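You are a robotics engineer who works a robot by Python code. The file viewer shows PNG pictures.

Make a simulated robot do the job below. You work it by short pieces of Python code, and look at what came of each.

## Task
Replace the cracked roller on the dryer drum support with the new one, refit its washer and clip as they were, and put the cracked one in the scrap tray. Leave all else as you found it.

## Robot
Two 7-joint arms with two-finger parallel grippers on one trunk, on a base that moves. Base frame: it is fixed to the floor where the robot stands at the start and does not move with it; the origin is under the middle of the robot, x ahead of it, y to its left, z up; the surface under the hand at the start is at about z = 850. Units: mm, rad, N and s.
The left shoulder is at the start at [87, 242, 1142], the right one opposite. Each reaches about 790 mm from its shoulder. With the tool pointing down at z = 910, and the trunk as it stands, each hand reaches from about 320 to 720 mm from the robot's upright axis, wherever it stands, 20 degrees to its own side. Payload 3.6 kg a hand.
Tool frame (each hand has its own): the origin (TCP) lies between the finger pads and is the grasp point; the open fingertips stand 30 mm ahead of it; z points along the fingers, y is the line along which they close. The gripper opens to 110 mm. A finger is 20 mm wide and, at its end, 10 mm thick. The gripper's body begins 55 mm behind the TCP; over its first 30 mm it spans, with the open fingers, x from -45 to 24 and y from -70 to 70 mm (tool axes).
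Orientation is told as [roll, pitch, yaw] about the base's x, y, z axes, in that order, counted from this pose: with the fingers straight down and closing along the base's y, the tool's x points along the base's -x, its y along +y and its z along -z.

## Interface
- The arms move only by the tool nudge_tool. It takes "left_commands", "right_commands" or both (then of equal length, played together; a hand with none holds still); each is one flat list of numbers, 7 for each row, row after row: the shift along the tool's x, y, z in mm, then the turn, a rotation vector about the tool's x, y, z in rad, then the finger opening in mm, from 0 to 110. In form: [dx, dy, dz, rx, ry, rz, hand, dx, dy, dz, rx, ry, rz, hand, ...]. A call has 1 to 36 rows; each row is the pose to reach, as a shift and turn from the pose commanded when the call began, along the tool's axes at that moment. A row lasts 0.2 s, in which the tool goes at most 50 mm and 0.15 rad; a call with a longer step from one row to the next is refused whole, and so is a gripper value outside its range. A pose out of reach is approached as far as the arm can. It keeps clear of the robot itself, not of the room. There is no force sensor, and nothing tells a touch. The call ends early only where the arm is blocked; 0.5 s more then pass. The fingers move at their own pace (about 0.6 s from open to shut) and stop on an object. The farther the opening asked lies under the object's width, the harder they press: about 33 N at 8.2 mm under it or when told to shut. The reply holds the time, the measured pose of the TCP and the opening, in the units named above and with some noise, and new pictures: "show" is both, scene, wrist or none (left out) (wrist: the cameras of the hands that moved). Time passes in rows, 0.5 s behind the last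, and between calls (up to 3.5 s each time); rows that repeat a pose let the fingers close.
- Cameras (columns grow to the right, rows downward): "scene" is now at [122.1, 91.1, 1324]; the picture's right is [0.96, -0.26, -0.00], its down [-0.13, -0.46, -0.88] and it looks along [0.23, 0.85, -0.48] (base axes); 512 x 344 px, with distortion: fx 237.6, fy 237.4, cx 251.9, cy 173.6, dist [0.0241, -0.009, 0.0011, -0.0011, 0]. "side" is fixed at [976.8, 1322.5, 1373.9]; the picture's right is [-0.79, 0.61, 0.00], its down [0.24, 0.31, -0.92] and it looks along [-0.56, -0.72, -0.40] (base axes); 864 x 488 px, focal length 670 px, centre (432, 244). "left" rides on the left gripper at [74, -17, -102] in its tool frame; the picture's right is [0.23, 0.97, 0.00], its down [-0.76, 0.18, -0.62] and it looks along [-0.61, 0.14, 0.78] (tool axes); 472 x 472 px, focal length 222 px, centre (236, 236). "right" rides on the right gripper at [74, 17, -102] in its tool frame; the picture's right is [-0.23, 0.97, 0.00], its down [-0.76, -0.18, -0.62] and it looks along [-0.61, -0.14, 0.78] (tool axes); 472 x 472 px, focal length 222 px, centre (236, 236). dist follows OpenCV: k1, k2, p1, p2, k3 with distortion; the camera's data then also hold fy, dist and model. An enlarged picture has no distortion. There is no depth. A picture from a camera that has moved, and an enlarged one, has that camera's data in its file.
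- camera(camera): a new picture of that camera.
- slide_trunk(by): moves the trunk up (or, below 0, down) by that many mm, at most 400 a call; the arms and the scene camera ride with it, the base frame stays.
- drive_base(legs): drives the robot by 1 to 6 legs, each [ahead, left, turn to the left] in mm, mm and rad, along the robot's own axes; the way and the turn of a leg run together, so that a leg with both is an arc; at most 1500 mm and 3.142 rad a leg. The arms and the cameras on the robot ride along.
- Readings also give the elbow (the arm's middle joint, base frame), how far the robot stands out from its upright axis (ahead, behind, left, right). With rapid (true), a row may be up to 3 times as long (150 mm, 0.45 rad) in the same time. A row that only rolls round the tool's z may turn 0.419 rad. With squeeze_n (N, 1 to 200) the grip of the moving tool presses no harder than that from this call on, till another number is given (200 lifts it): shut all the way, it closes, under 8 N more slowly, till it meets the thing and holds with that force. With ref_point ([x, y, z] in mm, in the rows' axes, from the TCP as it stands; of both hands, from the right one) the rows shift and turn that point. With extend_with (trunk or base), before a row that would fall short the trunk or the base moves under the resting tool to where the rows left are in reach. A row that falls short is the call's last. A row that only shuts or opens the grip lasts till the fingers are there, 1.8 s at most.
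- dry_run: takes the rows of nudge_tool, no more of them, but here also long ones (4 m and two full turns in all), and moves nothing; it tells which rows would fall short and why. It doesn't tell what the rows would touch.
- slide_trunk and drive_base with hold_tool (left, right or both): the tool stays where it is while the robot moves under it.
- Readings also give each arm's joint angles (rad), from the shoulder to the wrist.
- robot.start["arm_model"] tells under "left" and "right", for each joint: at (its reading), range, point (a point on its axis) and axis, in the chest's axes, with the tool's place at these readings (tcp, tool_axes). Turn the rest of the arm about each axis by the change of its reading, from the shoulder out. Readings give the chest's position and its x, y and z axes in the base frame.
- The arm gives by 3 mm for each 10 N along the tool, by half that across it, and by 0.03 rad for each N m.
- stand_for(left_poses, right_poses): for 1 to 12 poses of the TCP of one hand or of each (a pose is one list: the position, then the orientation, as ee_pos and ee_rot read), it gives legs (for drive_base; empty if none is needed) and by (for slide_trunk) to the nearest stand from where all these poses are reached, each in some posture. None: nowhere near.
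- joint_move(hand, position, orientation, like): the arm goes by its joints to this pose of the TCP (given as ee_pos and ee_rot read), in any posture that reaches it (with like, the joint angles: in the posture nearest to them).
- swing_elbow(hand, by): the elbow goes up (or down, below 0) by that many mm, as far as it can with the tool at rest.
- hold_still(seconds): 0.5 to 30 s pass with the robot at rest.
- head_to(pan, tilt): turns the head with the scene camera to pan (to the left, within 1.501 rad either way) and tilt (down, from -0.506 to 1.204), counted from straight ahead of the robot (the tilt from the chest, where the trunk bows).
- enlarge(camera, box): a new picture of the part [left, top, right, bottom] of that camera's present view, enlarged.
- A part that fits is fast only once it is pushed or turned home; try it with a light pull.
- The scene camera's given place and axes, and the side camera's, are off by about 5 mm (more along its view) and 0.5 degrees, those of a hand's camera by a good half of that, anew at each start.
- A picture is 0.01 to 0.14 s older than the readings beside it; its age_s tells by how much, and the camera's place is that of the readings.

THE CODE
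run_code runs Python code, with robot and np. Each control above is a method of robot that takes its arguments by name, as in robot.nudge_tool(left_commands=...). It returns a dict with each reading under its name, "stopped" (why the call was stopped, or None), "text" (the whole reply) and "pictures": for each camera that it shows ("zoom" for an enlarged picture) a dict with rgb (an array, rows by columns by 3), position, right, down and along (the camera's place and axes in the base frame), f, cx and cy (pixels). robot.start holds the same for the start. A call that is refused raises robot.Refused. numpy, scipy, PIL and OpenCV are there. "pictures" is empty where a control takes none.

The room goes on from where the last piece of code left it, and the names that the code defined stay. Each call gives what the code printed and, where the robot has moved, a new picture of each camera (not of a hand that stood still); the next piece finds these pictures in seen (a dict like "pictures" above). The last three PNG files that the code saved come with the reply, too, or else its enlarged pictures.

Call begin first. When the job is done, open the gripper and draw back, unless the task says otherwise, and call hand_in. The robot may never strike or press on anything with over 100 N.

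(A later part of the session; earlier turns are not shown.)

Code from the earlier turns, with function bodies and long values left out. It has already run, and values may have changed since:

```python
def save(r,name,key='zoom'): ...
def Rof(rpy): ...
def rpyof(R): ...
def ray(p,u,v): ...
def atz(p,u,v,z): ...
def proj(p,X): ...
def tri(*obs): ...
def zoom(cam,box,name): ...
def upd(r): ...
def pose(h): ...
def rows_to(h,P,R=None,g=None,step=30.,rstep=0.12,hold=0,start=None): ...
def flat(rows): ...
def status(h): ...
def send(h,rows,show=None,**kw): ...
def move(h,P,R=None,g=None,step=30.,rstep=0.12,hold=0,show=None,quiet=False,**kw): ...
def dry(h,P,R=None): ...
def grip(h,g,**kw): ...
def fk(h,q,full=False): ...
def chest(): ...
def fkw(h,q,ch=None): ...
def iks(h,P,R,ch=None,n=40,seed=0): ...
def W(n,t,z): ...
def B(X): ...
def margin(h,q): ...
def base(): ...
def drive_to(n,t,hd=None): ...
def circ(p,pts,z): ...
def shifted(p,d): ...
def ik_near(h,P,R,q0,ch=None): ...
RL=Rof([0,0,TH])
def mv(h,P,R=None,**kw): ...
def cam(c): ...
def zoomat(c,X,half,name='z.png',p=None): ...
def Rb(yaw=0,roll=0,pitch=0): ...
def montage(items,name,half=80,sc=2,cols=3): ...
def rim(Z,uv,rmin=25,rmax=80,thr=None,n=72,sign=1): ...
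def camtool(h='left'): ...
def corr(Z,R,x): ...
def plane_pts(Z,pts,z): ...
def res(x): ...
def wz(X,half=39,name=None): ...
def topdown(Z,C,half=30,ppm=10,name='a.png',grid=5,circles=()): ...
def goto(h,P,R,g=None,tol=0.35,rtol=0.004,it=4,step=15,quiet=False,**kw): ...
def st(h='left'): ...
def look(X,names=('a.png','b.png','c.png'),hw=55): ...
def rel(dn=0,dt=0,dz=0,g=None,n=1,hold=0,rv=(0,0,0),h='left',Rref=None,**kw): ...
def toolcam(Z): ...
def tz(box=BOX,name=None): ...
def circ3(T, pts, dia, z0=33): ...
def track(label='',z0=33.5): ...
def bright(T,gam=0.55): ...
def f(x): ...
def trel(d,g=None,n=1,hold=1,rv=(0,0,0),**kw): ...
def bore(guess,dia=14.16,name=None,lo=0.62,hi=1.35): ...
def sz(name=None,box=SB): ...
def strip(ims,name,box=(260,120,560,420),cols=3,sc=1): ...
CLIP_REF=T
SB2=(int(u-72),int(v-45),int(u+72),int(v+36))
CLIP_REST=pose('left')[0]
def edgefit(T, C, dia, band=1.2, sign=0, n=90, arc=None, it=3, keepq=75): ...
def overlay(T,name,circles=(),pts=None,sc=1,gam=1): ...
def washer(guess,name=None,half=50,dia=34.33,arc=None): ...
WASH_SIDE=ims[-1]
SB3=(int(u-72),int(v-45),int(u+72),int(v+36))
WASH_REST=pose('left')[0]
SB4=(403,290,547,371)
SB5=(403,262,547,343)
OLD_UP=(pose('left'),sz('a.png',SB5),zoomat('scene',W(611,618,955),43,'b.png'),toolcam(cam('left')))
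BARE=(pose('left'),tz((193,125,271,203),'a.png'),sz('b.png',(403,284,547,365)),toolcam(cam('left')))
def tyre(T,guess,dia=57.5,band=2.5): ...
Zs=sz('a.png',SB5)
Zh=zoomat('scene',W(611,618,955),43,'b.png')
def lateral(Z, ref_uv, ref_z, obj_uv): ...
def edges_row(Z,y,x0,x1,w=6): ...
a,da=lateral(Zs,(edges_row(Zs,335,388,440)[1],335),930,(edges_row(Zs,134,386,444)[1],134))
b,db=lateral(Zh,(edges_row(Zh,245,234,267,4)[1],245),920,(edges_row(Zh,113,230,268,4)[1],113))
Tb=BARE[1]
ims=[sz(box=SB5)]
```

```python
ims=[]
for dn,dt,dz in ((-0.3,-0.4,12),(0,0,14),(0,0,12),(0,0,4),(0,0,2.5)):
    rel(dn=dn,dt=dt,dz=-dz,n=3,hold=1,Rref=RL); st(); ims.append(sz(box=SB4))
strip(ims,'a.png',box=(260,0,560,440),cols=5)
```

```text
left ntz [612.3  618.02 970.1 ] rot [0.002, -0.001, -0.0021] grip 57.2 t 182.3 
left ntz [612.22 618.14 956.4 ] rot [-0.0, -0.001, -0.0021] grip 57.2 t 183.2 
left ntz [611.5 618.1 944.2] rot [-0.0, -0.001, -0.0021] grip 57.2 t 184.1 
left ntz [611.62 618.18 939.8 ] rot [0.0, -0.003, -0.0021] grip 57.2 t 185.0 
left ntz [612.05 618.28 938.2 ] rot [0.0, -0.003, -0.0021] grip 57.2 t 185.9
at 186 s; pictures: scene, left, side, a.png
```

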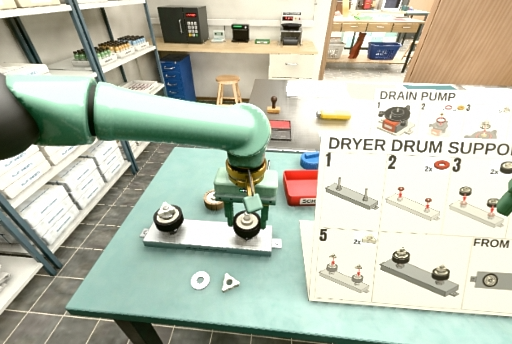

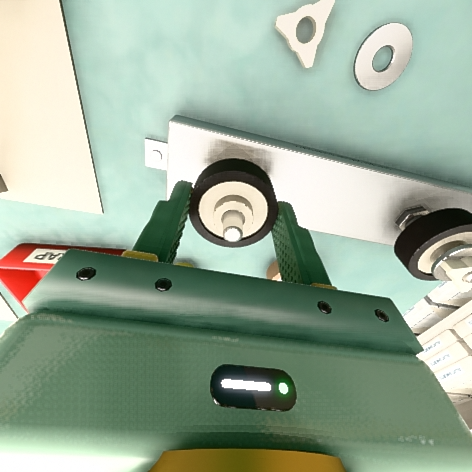

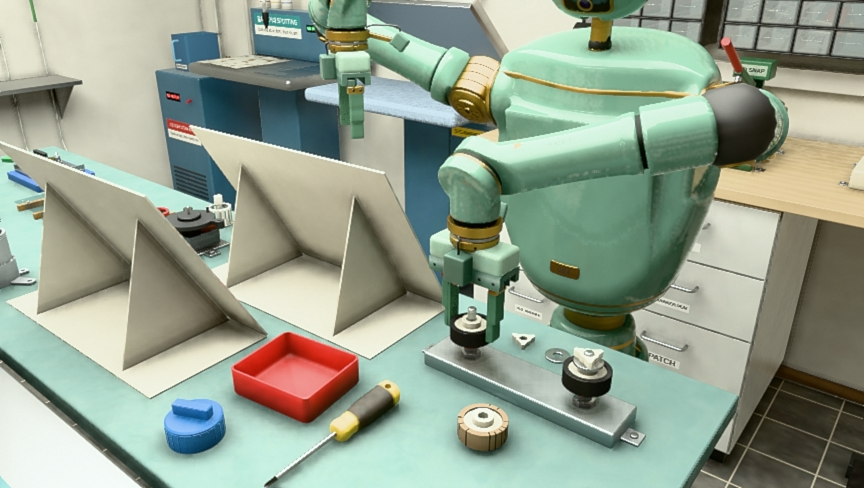

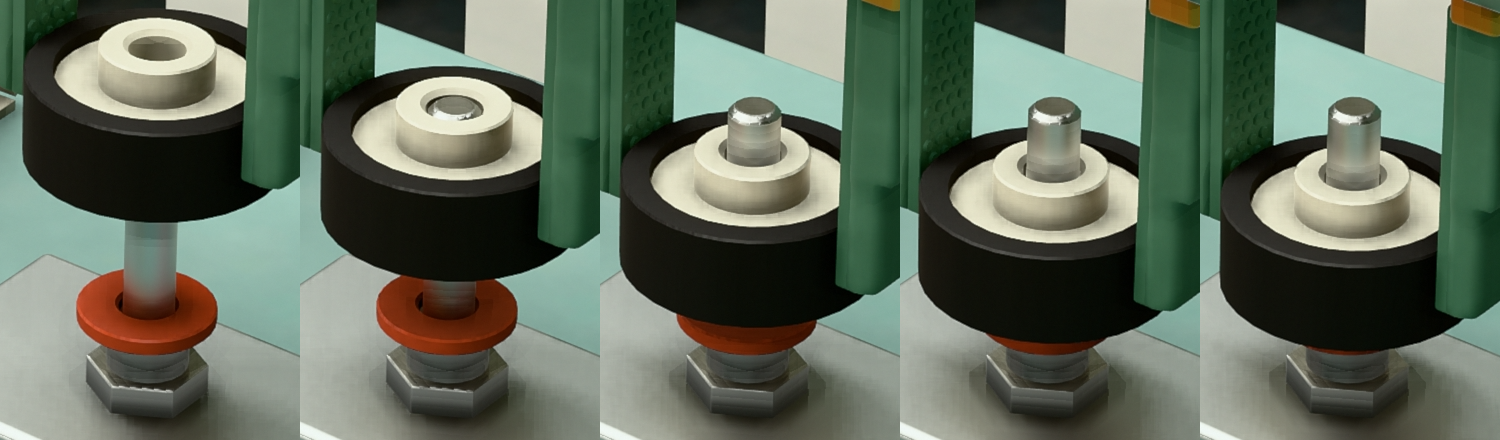

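```python
rel(dz=-2,hold=1,Rref=RL); st(); a=sz(box=SB4)
rel(dz=2,hold=1,Rref=RL)
rel(g=76,hold=2,squeeze_n=200); st(); b=sz(box=SB4)
rel(dz=52,n=4,Rref=RL); st(); c=sz(box=SB4)
strip([a,b,c],'a.png',box=(260,0,560,440),cols=3)
POST_REF=(pose('left'),tz((186,140,286,240),'b.png'))
mv('left',WASH_REST+[0,0,110],RL,step=25,g=48,quiet=True)
mv('left',WASH_REST+[0,0,25],RL,step=20,quiet=True)
mv('left',WASH_REST+[0,0,10],RL,step=6,quiet=True); st()
C,X,d,e,T=washer([0,0,35],'c.png'); print(C,X,d,e)
```

```text
left ntz [612.05 618.28 938.2 ] rot [0.0, -0.003, -0.0021] grip 57.2 t 186.4 
left ntz [613.45 618.98 936.3 ] rot [0.002, -0.001, -0.0021] grip 76.3 t 187.9 
left ntz [611.57 617.98 989.7 ] rot [0.0, -0.003, -0.0021] grip 76.3 t 189.1 
left ntz [509.09 697.39 890.8 ] rot [0.002, 0.001, -0.0021] grip 48.2 t 193.4 
[-1.416  0.456 35.   ] [-1.146  0.401 34.512] 34.44923237826969 0.03691907330453681
at 193 s; pictures: scene, left, side, a.png, b.png, c.png
```

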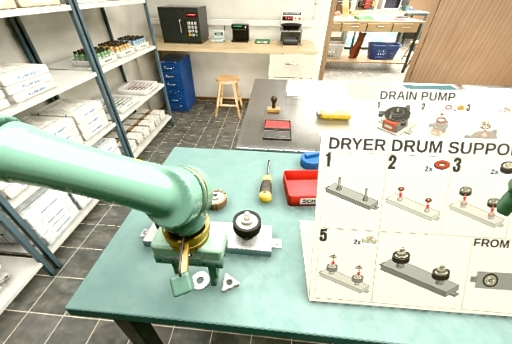

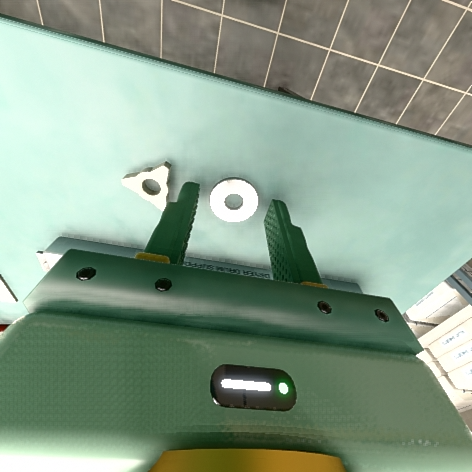

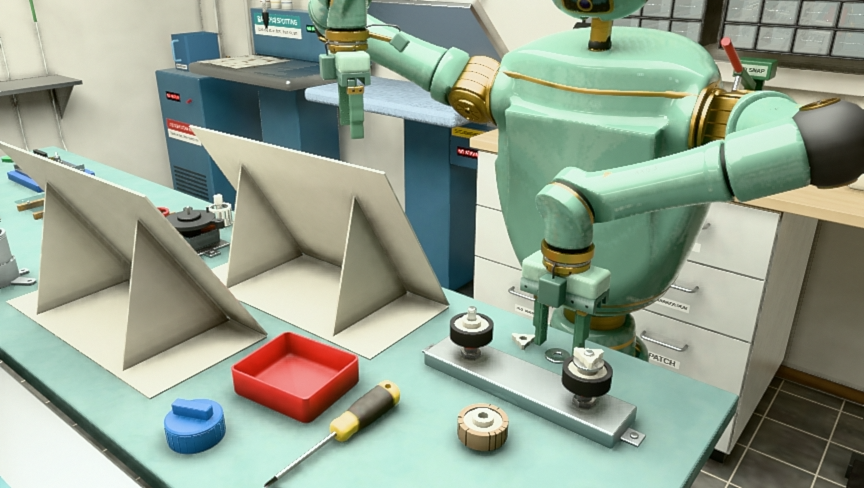

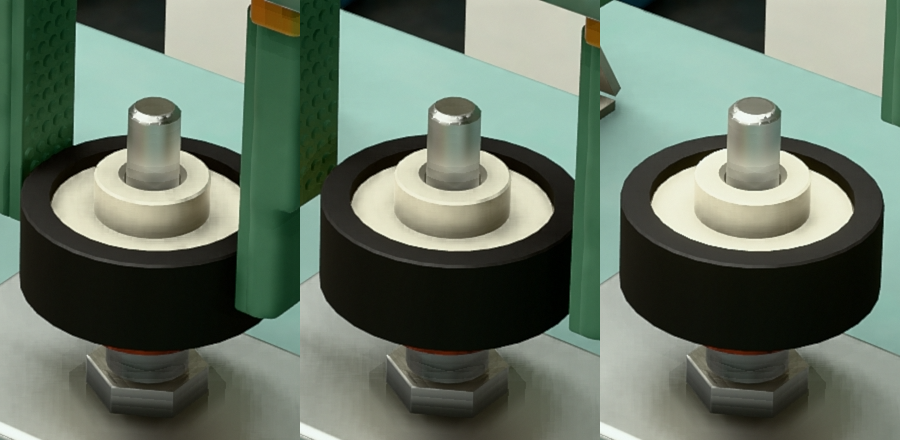

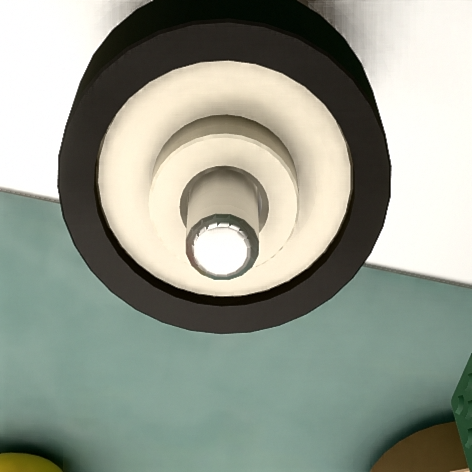

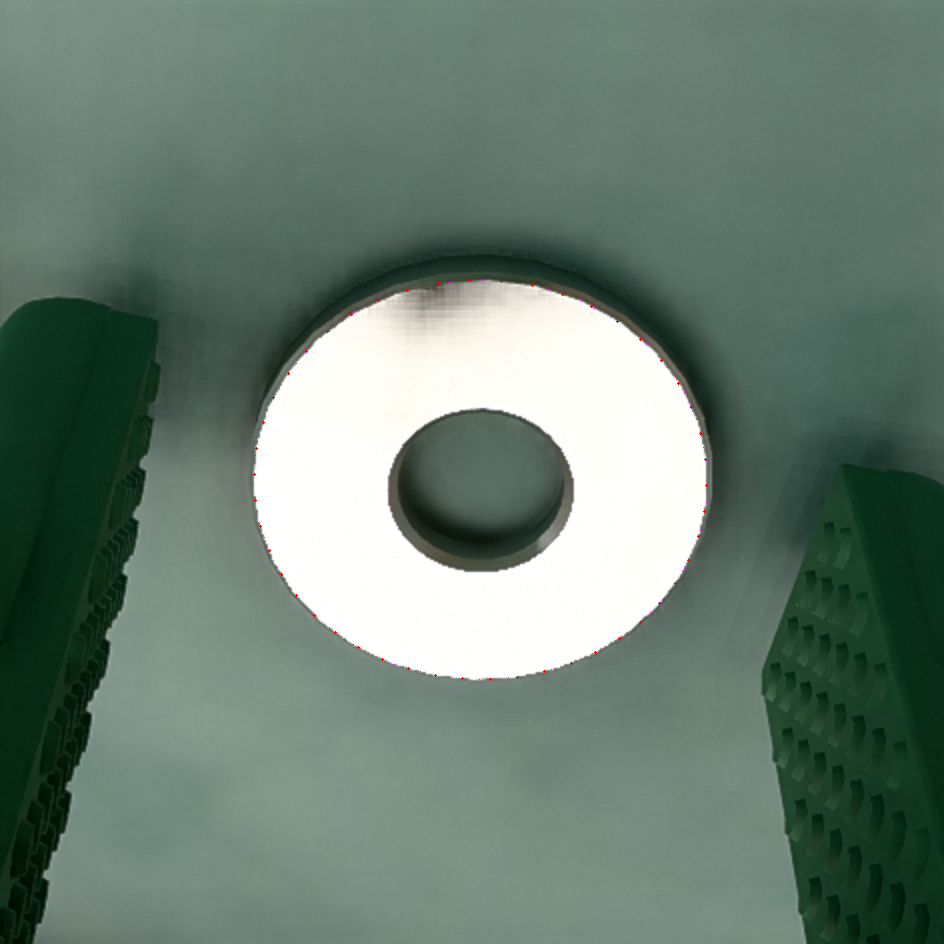

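```python
trel(X-[0.2,-0.18,27.5],n=3,g=42)
C,X,d,e,T=washer([0,0,27.5],arc=[(-60,60),(120,240)]); print(C,X,d,e); st()
trel(X-[0.2,-0.18,25.1],n=1)
C,X,d,e,T=washer([0,0,25],arc=[(-60,60),(120,240)]); print(C,X,d,e); st()
ims=[sz(box=SB3)]
grip('left',29); st()
C,X,d,e,T=washer([0,0,25],arc=[(-60,60),(120,240)]); print(C,X,d,e); ims.append(sz(box=SB3))
trel([0,0,-12],n=3); st()
C,X,d,e,T=washer([0,0,25],'b.png',arc=[(-60,60),(120,240)]); print(C,X,d,e); ims.append(sz(box=SB3))
strip(ims,'a.png',box=(260,120,560,400))
```

```text
[ 0.102 -0.602 27.5  ] [ 0.133 -0.608 27.446] 34.34391630241953 0.03683339784114814
left ntz [511.  699.4 884.5] rot [0.002, 0.005, -0.0011] grip 42.1 t 194.3 
[ 0.421 -0.284 25.   ] [ 0.008 -0.202 25.708] 34.1453439054449 0.031182488204427372
left ntz [510.22 700.   881.5 ] rot [0.002, 0.005, -0.0011] grip 42.1 t 195.2 
left [335.5, 798.4, 881.4] [0.002, 0.005, 0.231] grip 35.2 t 196.1 stopped None
left ntz [510.17 699.8  881.4 ] rot [0.002, 0.005, -0.0011] grip 35.2 t 196.1 
[-0.062 -0.404 25.   ] [-0.207 -0.376 25.247] 34.2653244929267 0.026019376556211782
left ntz [511.31 698.1  893.9 ] rot [0.002, 0.005, -0.0011] grip 35.2 t 197.0 
[-0.047 -0.41  25.   ] [-0.287 -0.363 25.409] 34.223031981713866 0.03403662523643192
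at 197 s; pictures: scene, left, side, b.png, a.png
```

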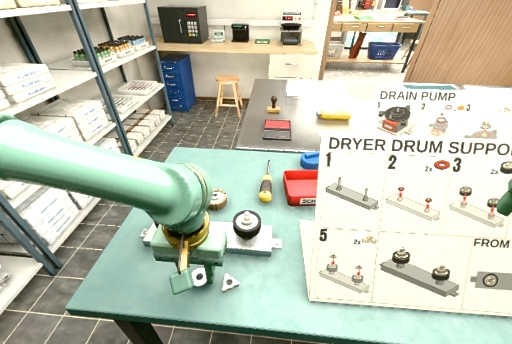

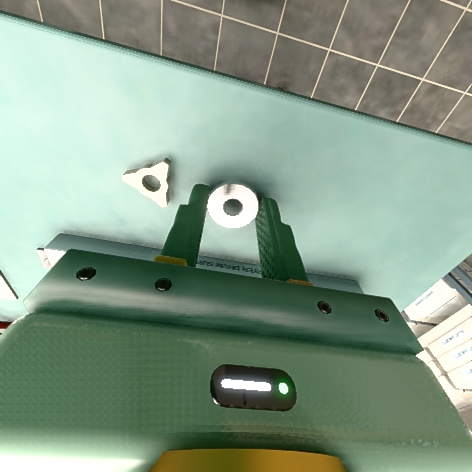

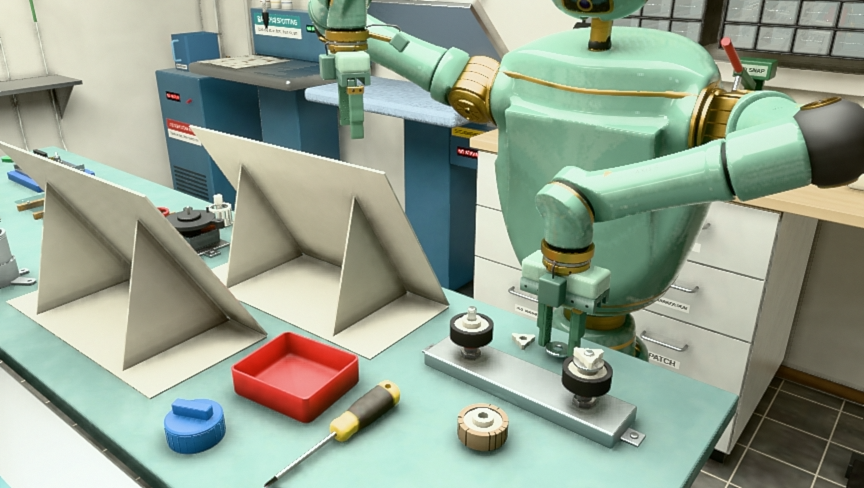

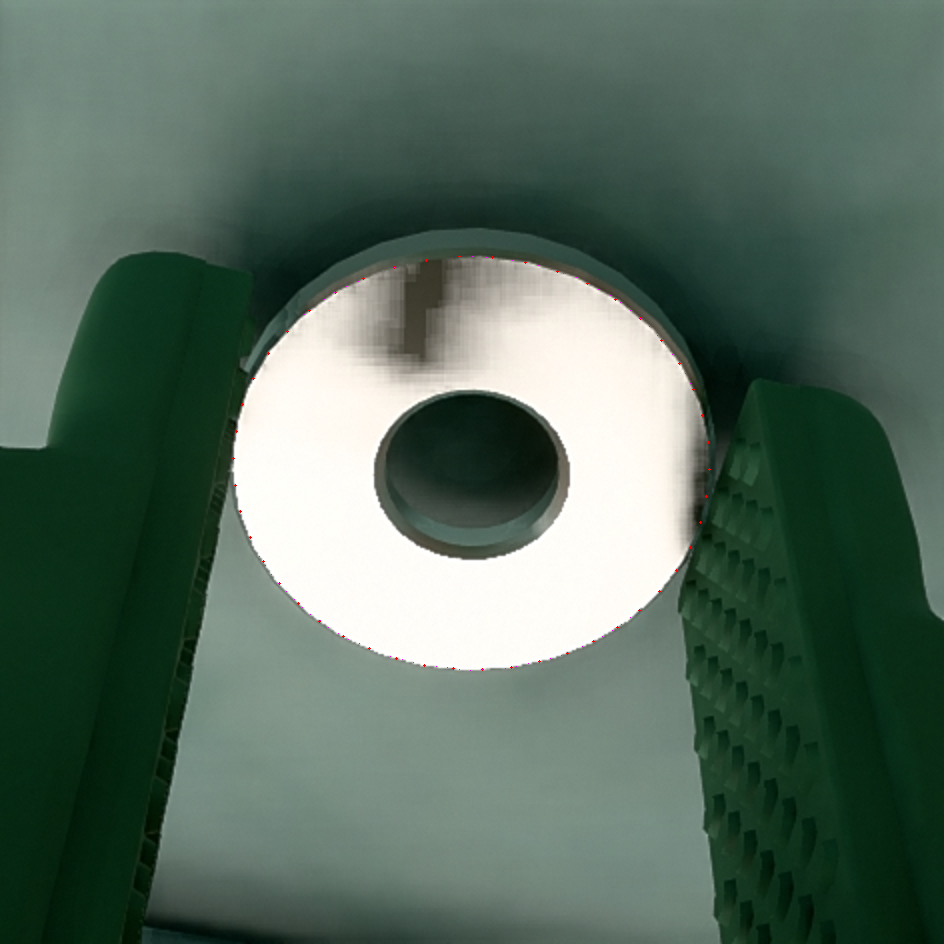

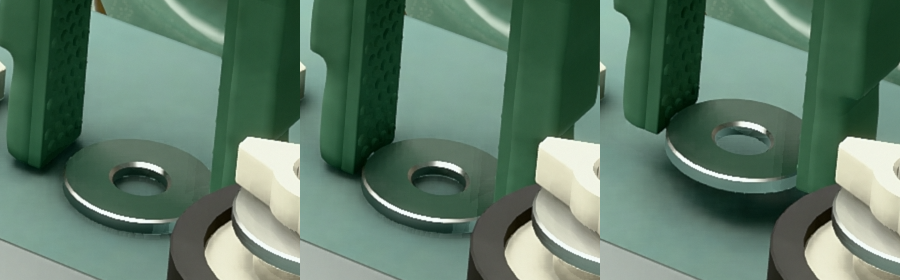

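```python
mv('left',W(510,699,1000),RL,step=20,quiet=True)
mv('left',W(610.8,618,998),RL,step=20,quiet=True); st()
rel(dz=-12,n=3,Rref=RL); st()
p=B(pose('left')[0]); rel(dn=610.6-p[0],dt=618.1-p[1],dz=978-p[2],n=2,hold=1,Rref=RL); st()
Zs=sz('a.png'); Zh=zoomat('scene',W(611,618,940),43,'b.png')
C,X,d,e,T=washer([0,0,25],'c.png',arc=[(-60,60),(120,240)]); print(C,X,d,e)
```

```text
left ntz [610.2  620.46 997.4 ] rot [-0.006, -0.001, -0.0021] grip 35.2 t 200.5 
left ntz [609.83 621.07 986.5 ] rot [-0.003, 0.002, -0.0001] grip 35.2 t 201.4 
left ntz [611.93 616.46 977.  ] rot [-0.005, 0.002, -0.0001] grip 35.2 t 202.4 
[-0.043 -0.446 25.   ] [-0.217 -0.412 25.297] 34.252231949153625 0.03559407199146136
at 202 s; pictures: scene, left, side, a.png, b.png, c.png
```

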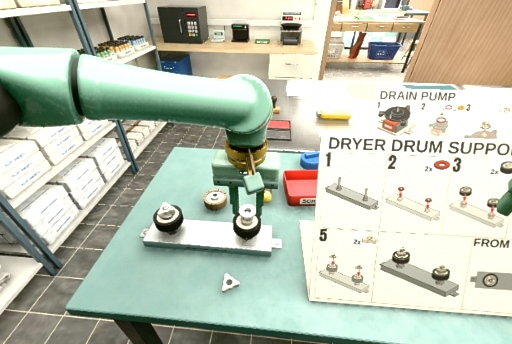

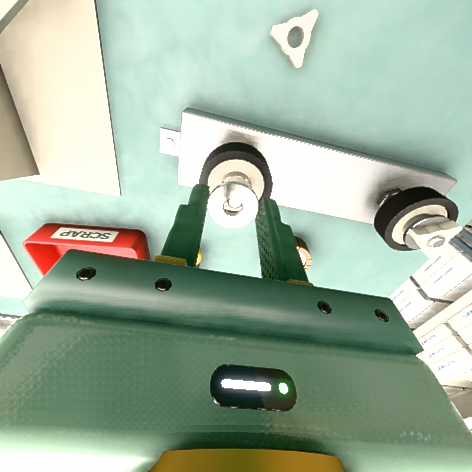

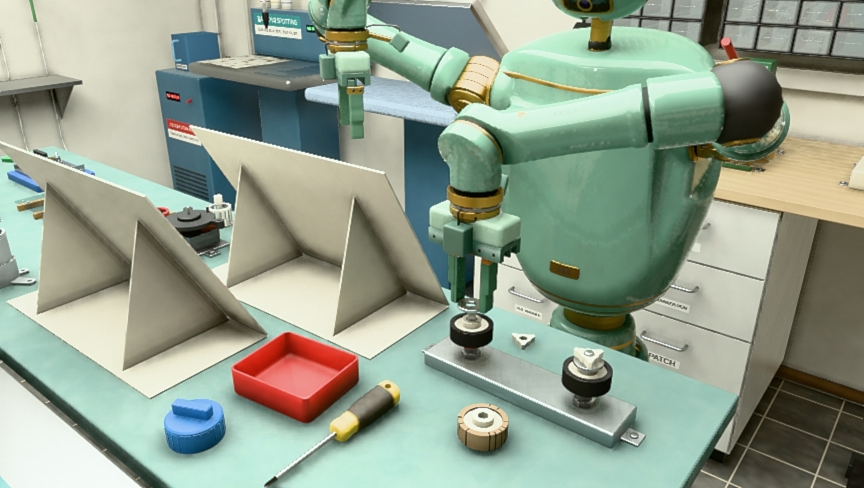

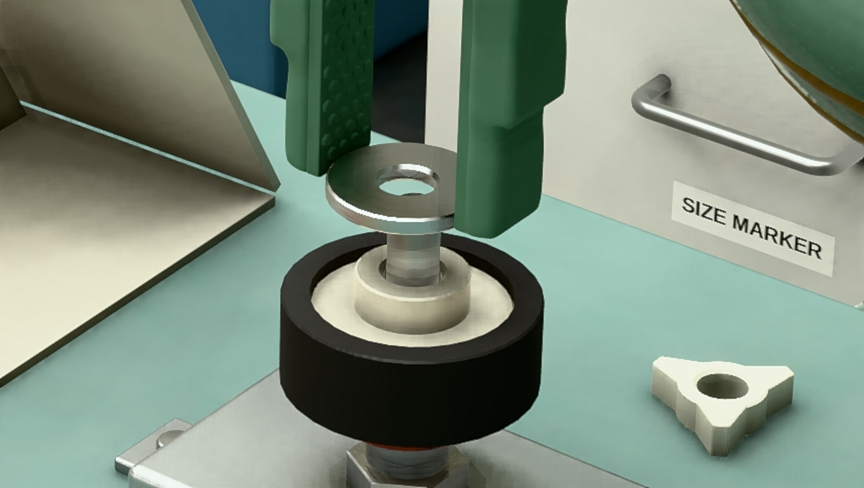

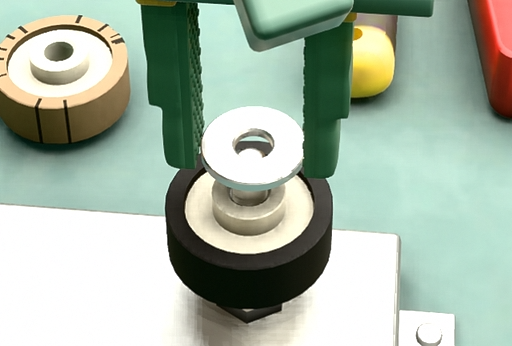

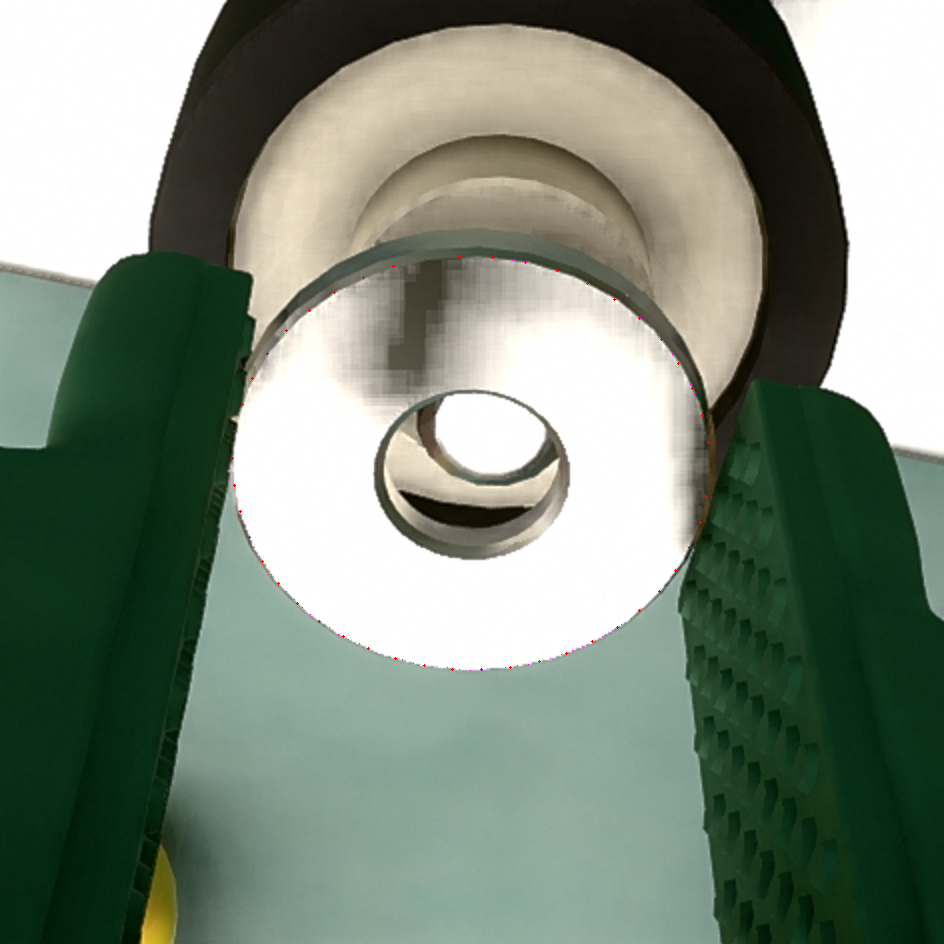

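```python
rel(dn=-0.75,dt=1.35,dz=-1,hold=1,Rref=RL); st()
Zs=sz('a.png'); Zh=zoomat('scene',W(611,618,940),43,'b.png')
C,X,d,e,T=washer([0,0,25],'c.png',arc=[(-60,60),(120,240)]); print(C,X,d,e)
```

```text
left ntz [609.81 617.48 977.2 ] rot [-0.005, 0.002, -0.0001] grip 35.2 t 203.0 
[-0.042 -0.422 25.   ] [-0.255 -0.38  25.363] 34.235054903383265 0.03472906699957967
at 203 s; pictures: scene, side, a.png, b.png, c.png
```

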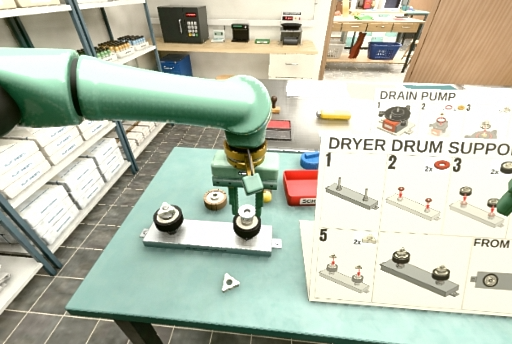

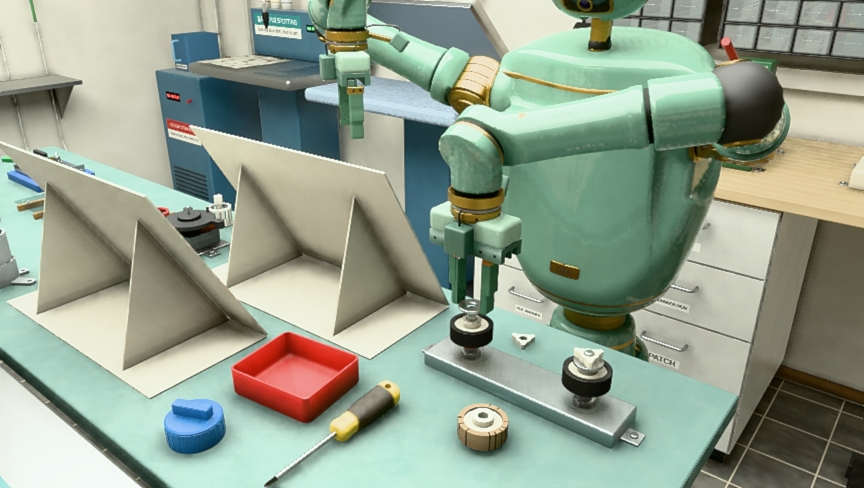

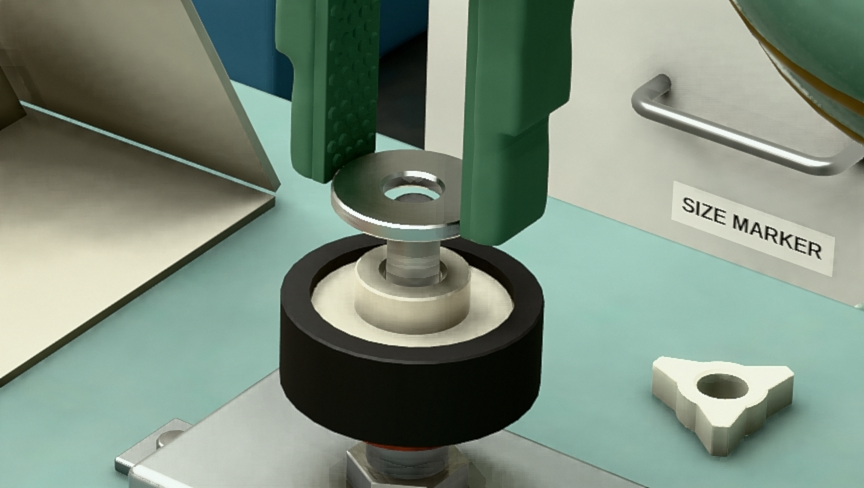

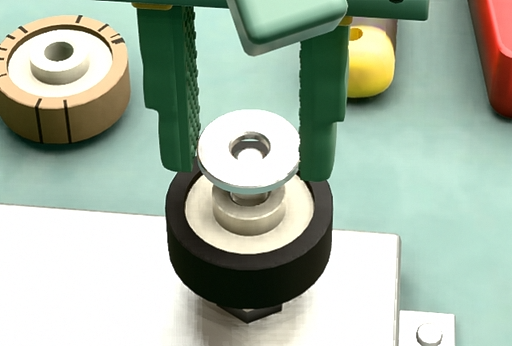

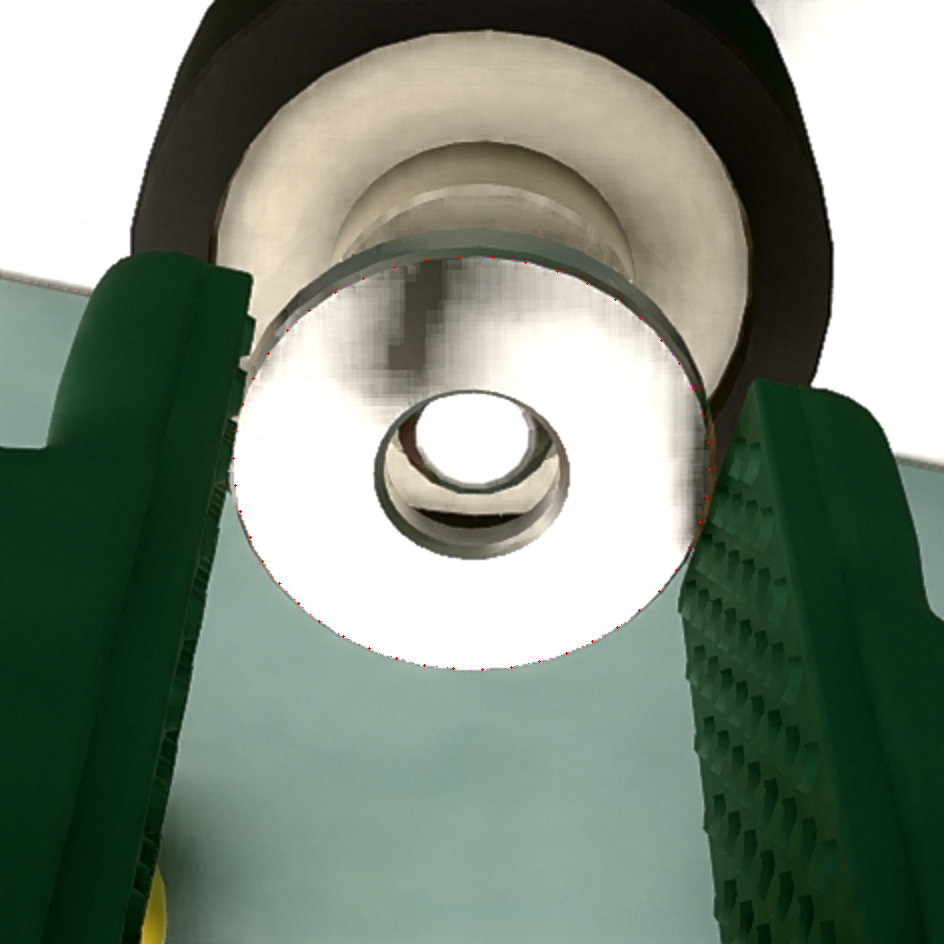

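```python
ims=[]
for dn,dz in ((-0.4,3),(0,4),(0,7),(0,3.5)):
    rel(dn=dn,dz=-dz,n=2,hold=1,Rref=RL); st(); ims.append(sz())
    C,X,d,e,T=washer([0,0,25],arc=[(-60,60),(120,240)]); print(C,X,d,e)
    if abs(C[0])>0.8 or e>0.1: break
strip(ims+[WASH_SIDE],'a.png',box=(260,120,560,380),cols=5)
```

```text
left ntz [610.88 618.56 973.9 ] rot [-0.005, 0.003, -0.0001] grip 35.2 t 204.0 
[-0.027 -0.445 25.   ] [-0.213 -0.409 25.317] 34.24701768649296 0.044276767848712595
left ntz [609.07 618.27 970.2 ] rot [-0.003, 0.002, -0.0001] grip 35.2 t 204.9 
[-0.025 -0.468 25.   ] [-0.179 -0.438 25.263] 34.26116574252972 0.03873058699822707
left ntz [609.85 619.83 963.7 ] rot [-0.003, 0.003, -0.0001] grip 35.2 t 205.6 
[-0.08  -0.394 25.   ] [-0.208 -0.369 25.217] 34.27313685857632 0.029337825043592503
left ntz [610.58 617.7  959.4 ] rot [-0.003, 0.003, -0.0001] grip 35.2 t 206.3 
[-0.072 -0.422 25.   ] [-0.237 -0.39  25.282] 34.256161391218015 0.038318643280666365
at 206 s; pictures: scene, left, side, a.png
```

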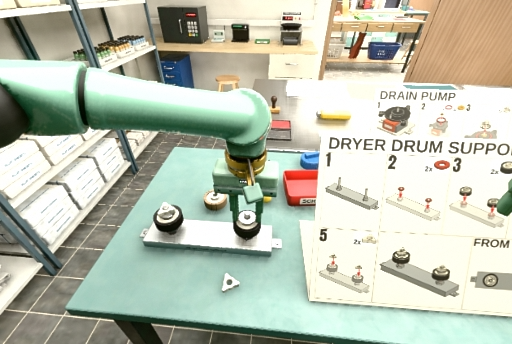

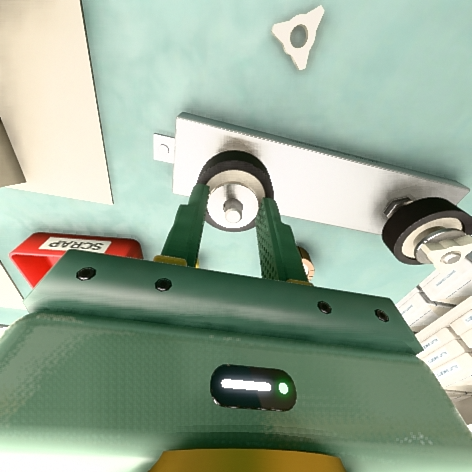

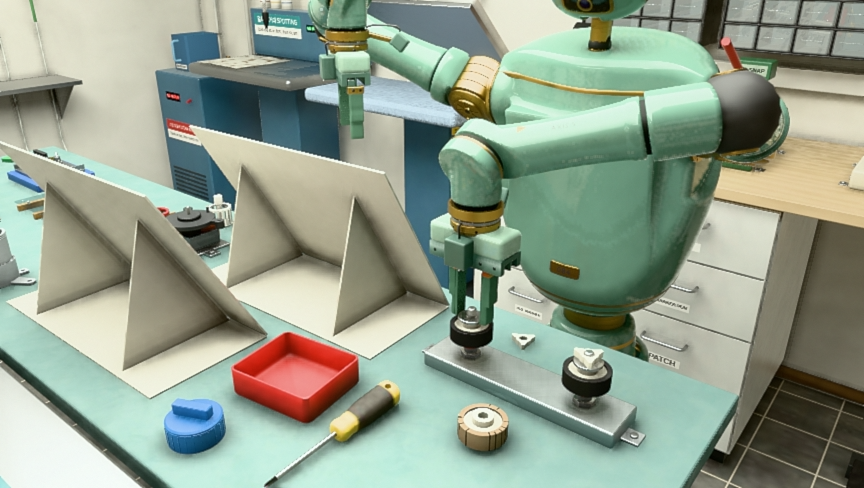

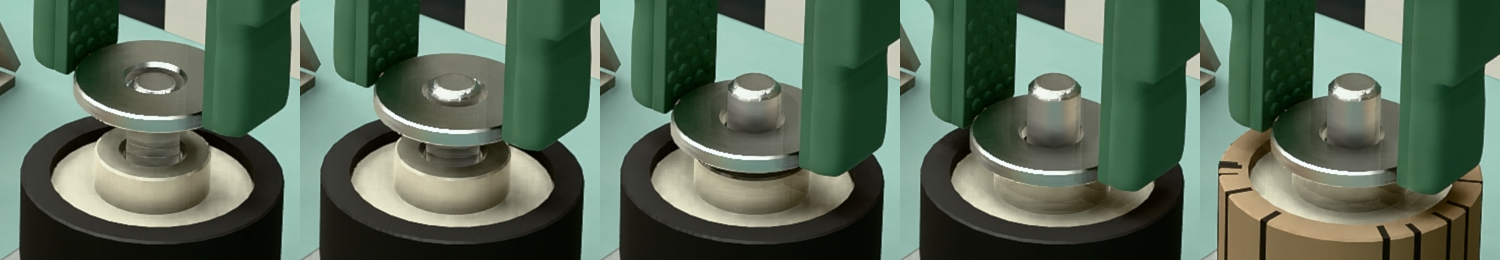

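```python
rel(dz=-1,hold=1,Rref=RL); st()
rel(g=46,hold=2); st()
rel(dz=35,n=4,Rref=RL); st(); sz('a.png')
mv('left',CLIP_REST+[0,0,110],RL,step=25,g=44,quiet=True)
mv('left',CLIP_REST+[0,0,28],RL,step=20,quiet=True)
mv('left',CLIP_REST+[0,0,14],RL,step=6,quiet=True); st()
T=tz((196,160,274,238),'b.png')
for nm,TT_,g in(('now',T,[0,4,36.7]),('ref',CLIP_REF,[-0.2,3.85,22.7])):
    for dia in(12.4,14.16): print(nm,edgefit(TT_,g,dia,band=0.7 if nm=='ref' else 2.0,sign=1)[:3])
```

```text
left ntz [610.26 617.68 959.3 ] rot [-0.003, 0.0, -0.0001] grip 35.2 t 206.8 
left ntz [610.22 617.07 958.9 ] rot [-0.003, 0.002, -0.0001] grip 45.9 t 207.8 
left ntz [610.65 619.74 995.  ] rot [-0.003, 0.002, -0.0001] grip 45.9 t 209.1 
left ntz [509.52 637.07 897.3 ] rot [-0.001, 0.003, -0.0011] grip 44.1 t 212.6 
now (array([ 1.076,  4.129, 36.7  ]), np.float64(12.375776678166867), 0.004877316049040736)
now (array([ 1.078,  4.128, 36.7  ]), np.float64(12.376427412713126), 0.024961188620635788)
ref (array([ 0.316,  3.69 , 22.7  ]), np.float64(12.584567752862593), 0.040653729281697526)
ref (array([-0.386,  3.627, 22.7  ]), np.float64(13.812232306983084), 0.09744671427651852)
at 213 s; pictures: scene, left, side, a.png, b.png
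```

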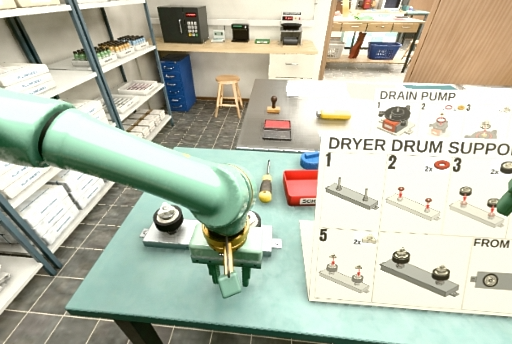

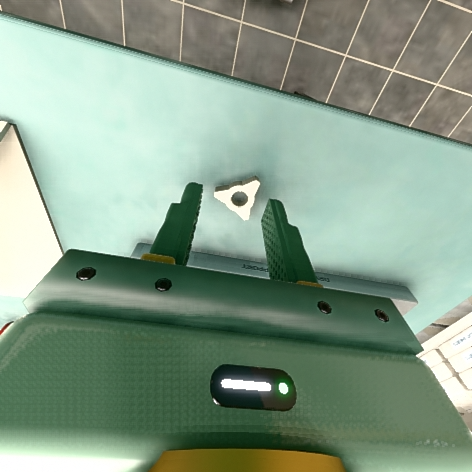

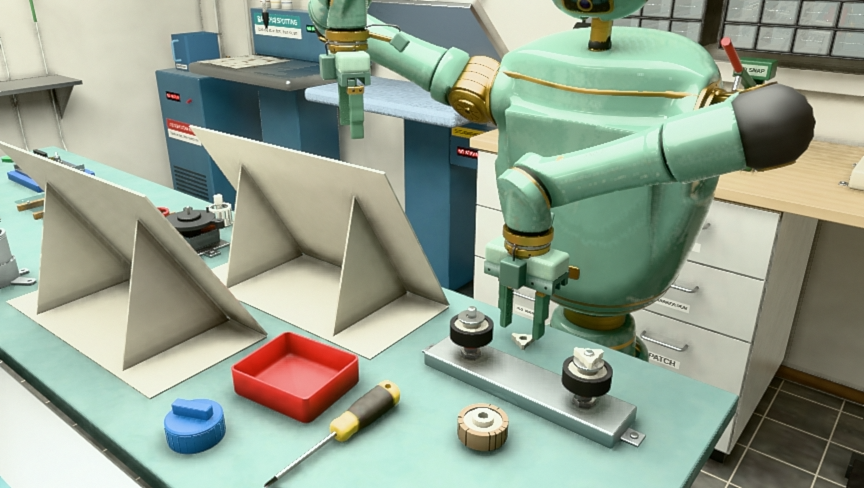

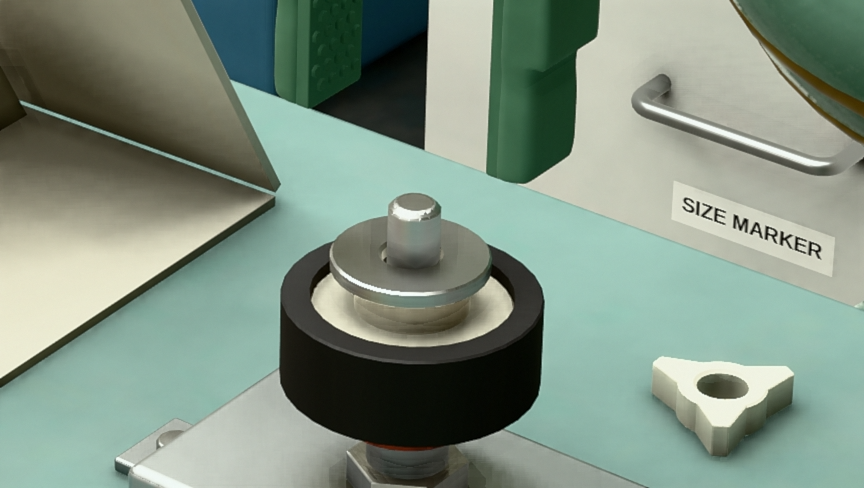

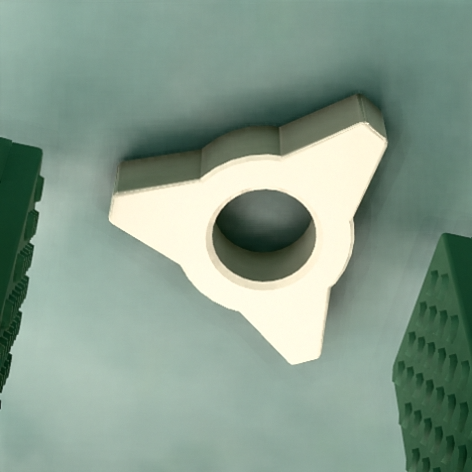

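```python
CB=(198,171,276,249)
def clipc(z0=22.7,name=None):
    T=tz(CB,name); return edgefit(T,[0.3,3.8,z0],12.45,band=1.2,sign=1)[:3]
trel([0.8,0.4,11],n=3,g=38); st(); c=clipc(25.7); print(c)
trel([c[0][0]-0.3,c[0][1]-3.8,3.0]); st(); print(clipc())
grip('left',15); st(); print(clipc())
trel([0,0,-12],n=3); st(); print(clipc(name='a.png')); sz('b.png',SB2)
```

```text
left ntz [509.02 636.68 886.4 ] rot [-0.001, 0.003, -0.0011] grip 38.1 t 213.6 
(array([ 0.042,  4.143, 25.7  ]), np.float64(12.359728844929835), 0.010650984217822401)
left ntz [509.91 636.98 884.3 ] rot [-0.001, 0.003, -0.0011] grip 38.1 t 214.1 
(array([ 0.853,  3.948, 22.7  ]), np.float64(12.321460058671535), 0.010492965916423902)
left [350.1, 737.2, 883.9] [-0.001, 0.003, 0.231] grip 28.9 t 214.9 stopped None
left ntz [510.3  636.89 883.9 ] rot [-0.001, 0.003, -0.0011] grip 28.9 t 214.9 
(array([ 0.725,  3.426, 22.7  ]), np.float64(12.352912149773395), 0.015467374731948258)
left ntz [508.64 637.69 896.7 ] rot [-0.001, 0.003, -0.0011] grip 28.9 t 215.8 
(array([ 0.727,  3.424, 22.7  ]), np.float64(12.361155379528423), 0.015005364891443218)
at 216 s; pictures: scene, left, side, a.png, b.png
```

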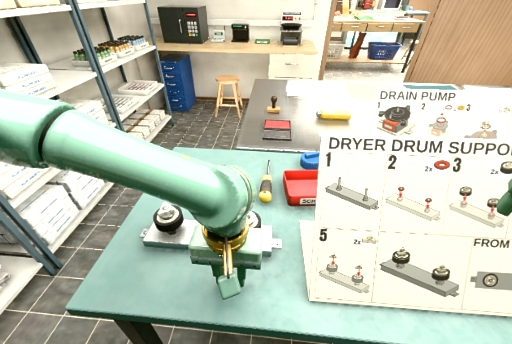

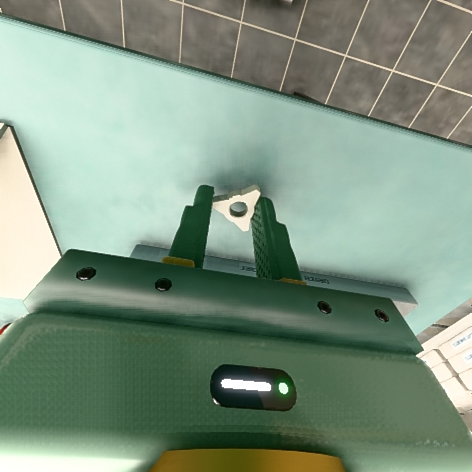

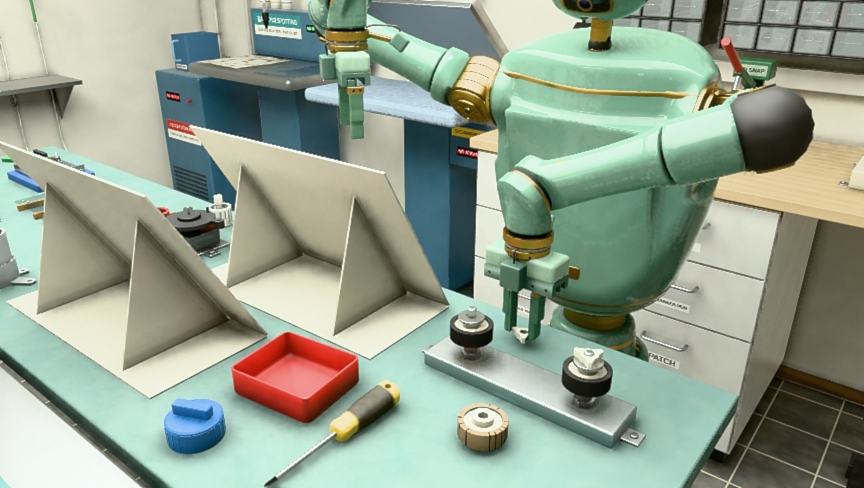

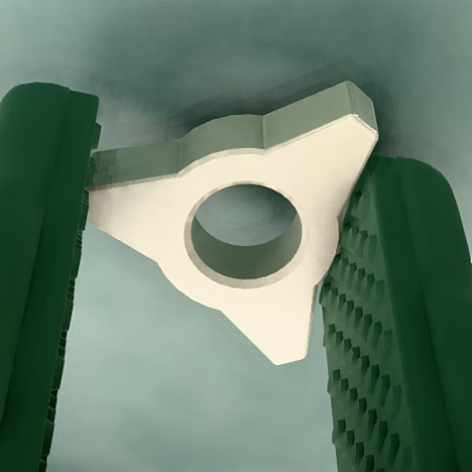

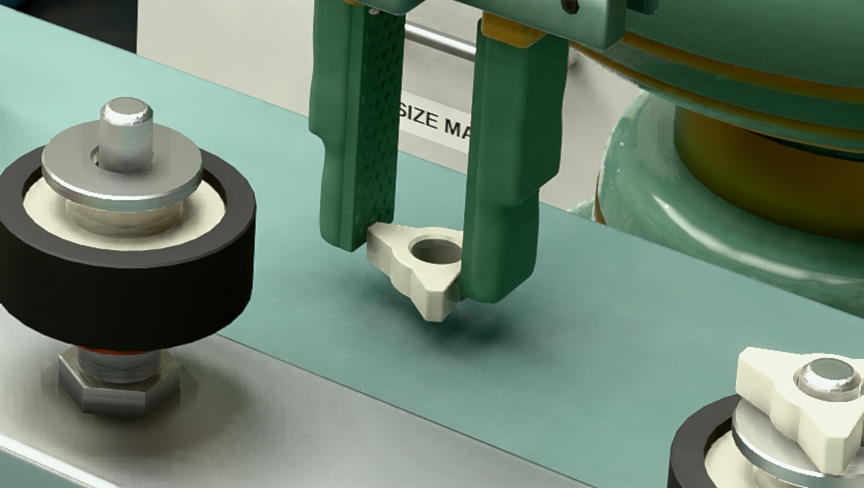

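```python
mv('left',W(510,637,1000),RL,step=20,quiet=True)
mv('left',W(611.3,614.4,998),RL,step=20,quiet=True); st()
p1=B(pose('left')[0]); rel(dz=-8,n=2,Rref=RL); st()
p2=B(pose('left')[0]); p=(p1+[0,0,-8]+p2)/2
rel(dn=611.3-p[0],dt=614.4-p[1],dz=980.5-p[2],n=2,hold=1,Rref=RL); st()
Zs=sz('a.png'); Zh=zoomat('scene',W(611,618,940),43,'b.png'); print(clipc(name='c.png'))
```

```text
left ntz [611.23 614.37 998.4 ] rot [-0.001, -0.005, -0.0011] grip 28.9 t 219.2 
left ntz [611.18 614.58 990.1 ] rot [-0.001, -0.005, -0.0011] grip 28.9 t 220.0 
left ntz [612.29 614.94 979.  ] rot [-0.001, -0.005, -0.0011] grip 28.9 t 220.6 
(array([ 0.91 ,  3.289, 22.7  ]), np.float64(12.702830908197914), 0.09044685322654944)
at 221 s; pictures: scene, left, side, a.png, b.png, c.png
```

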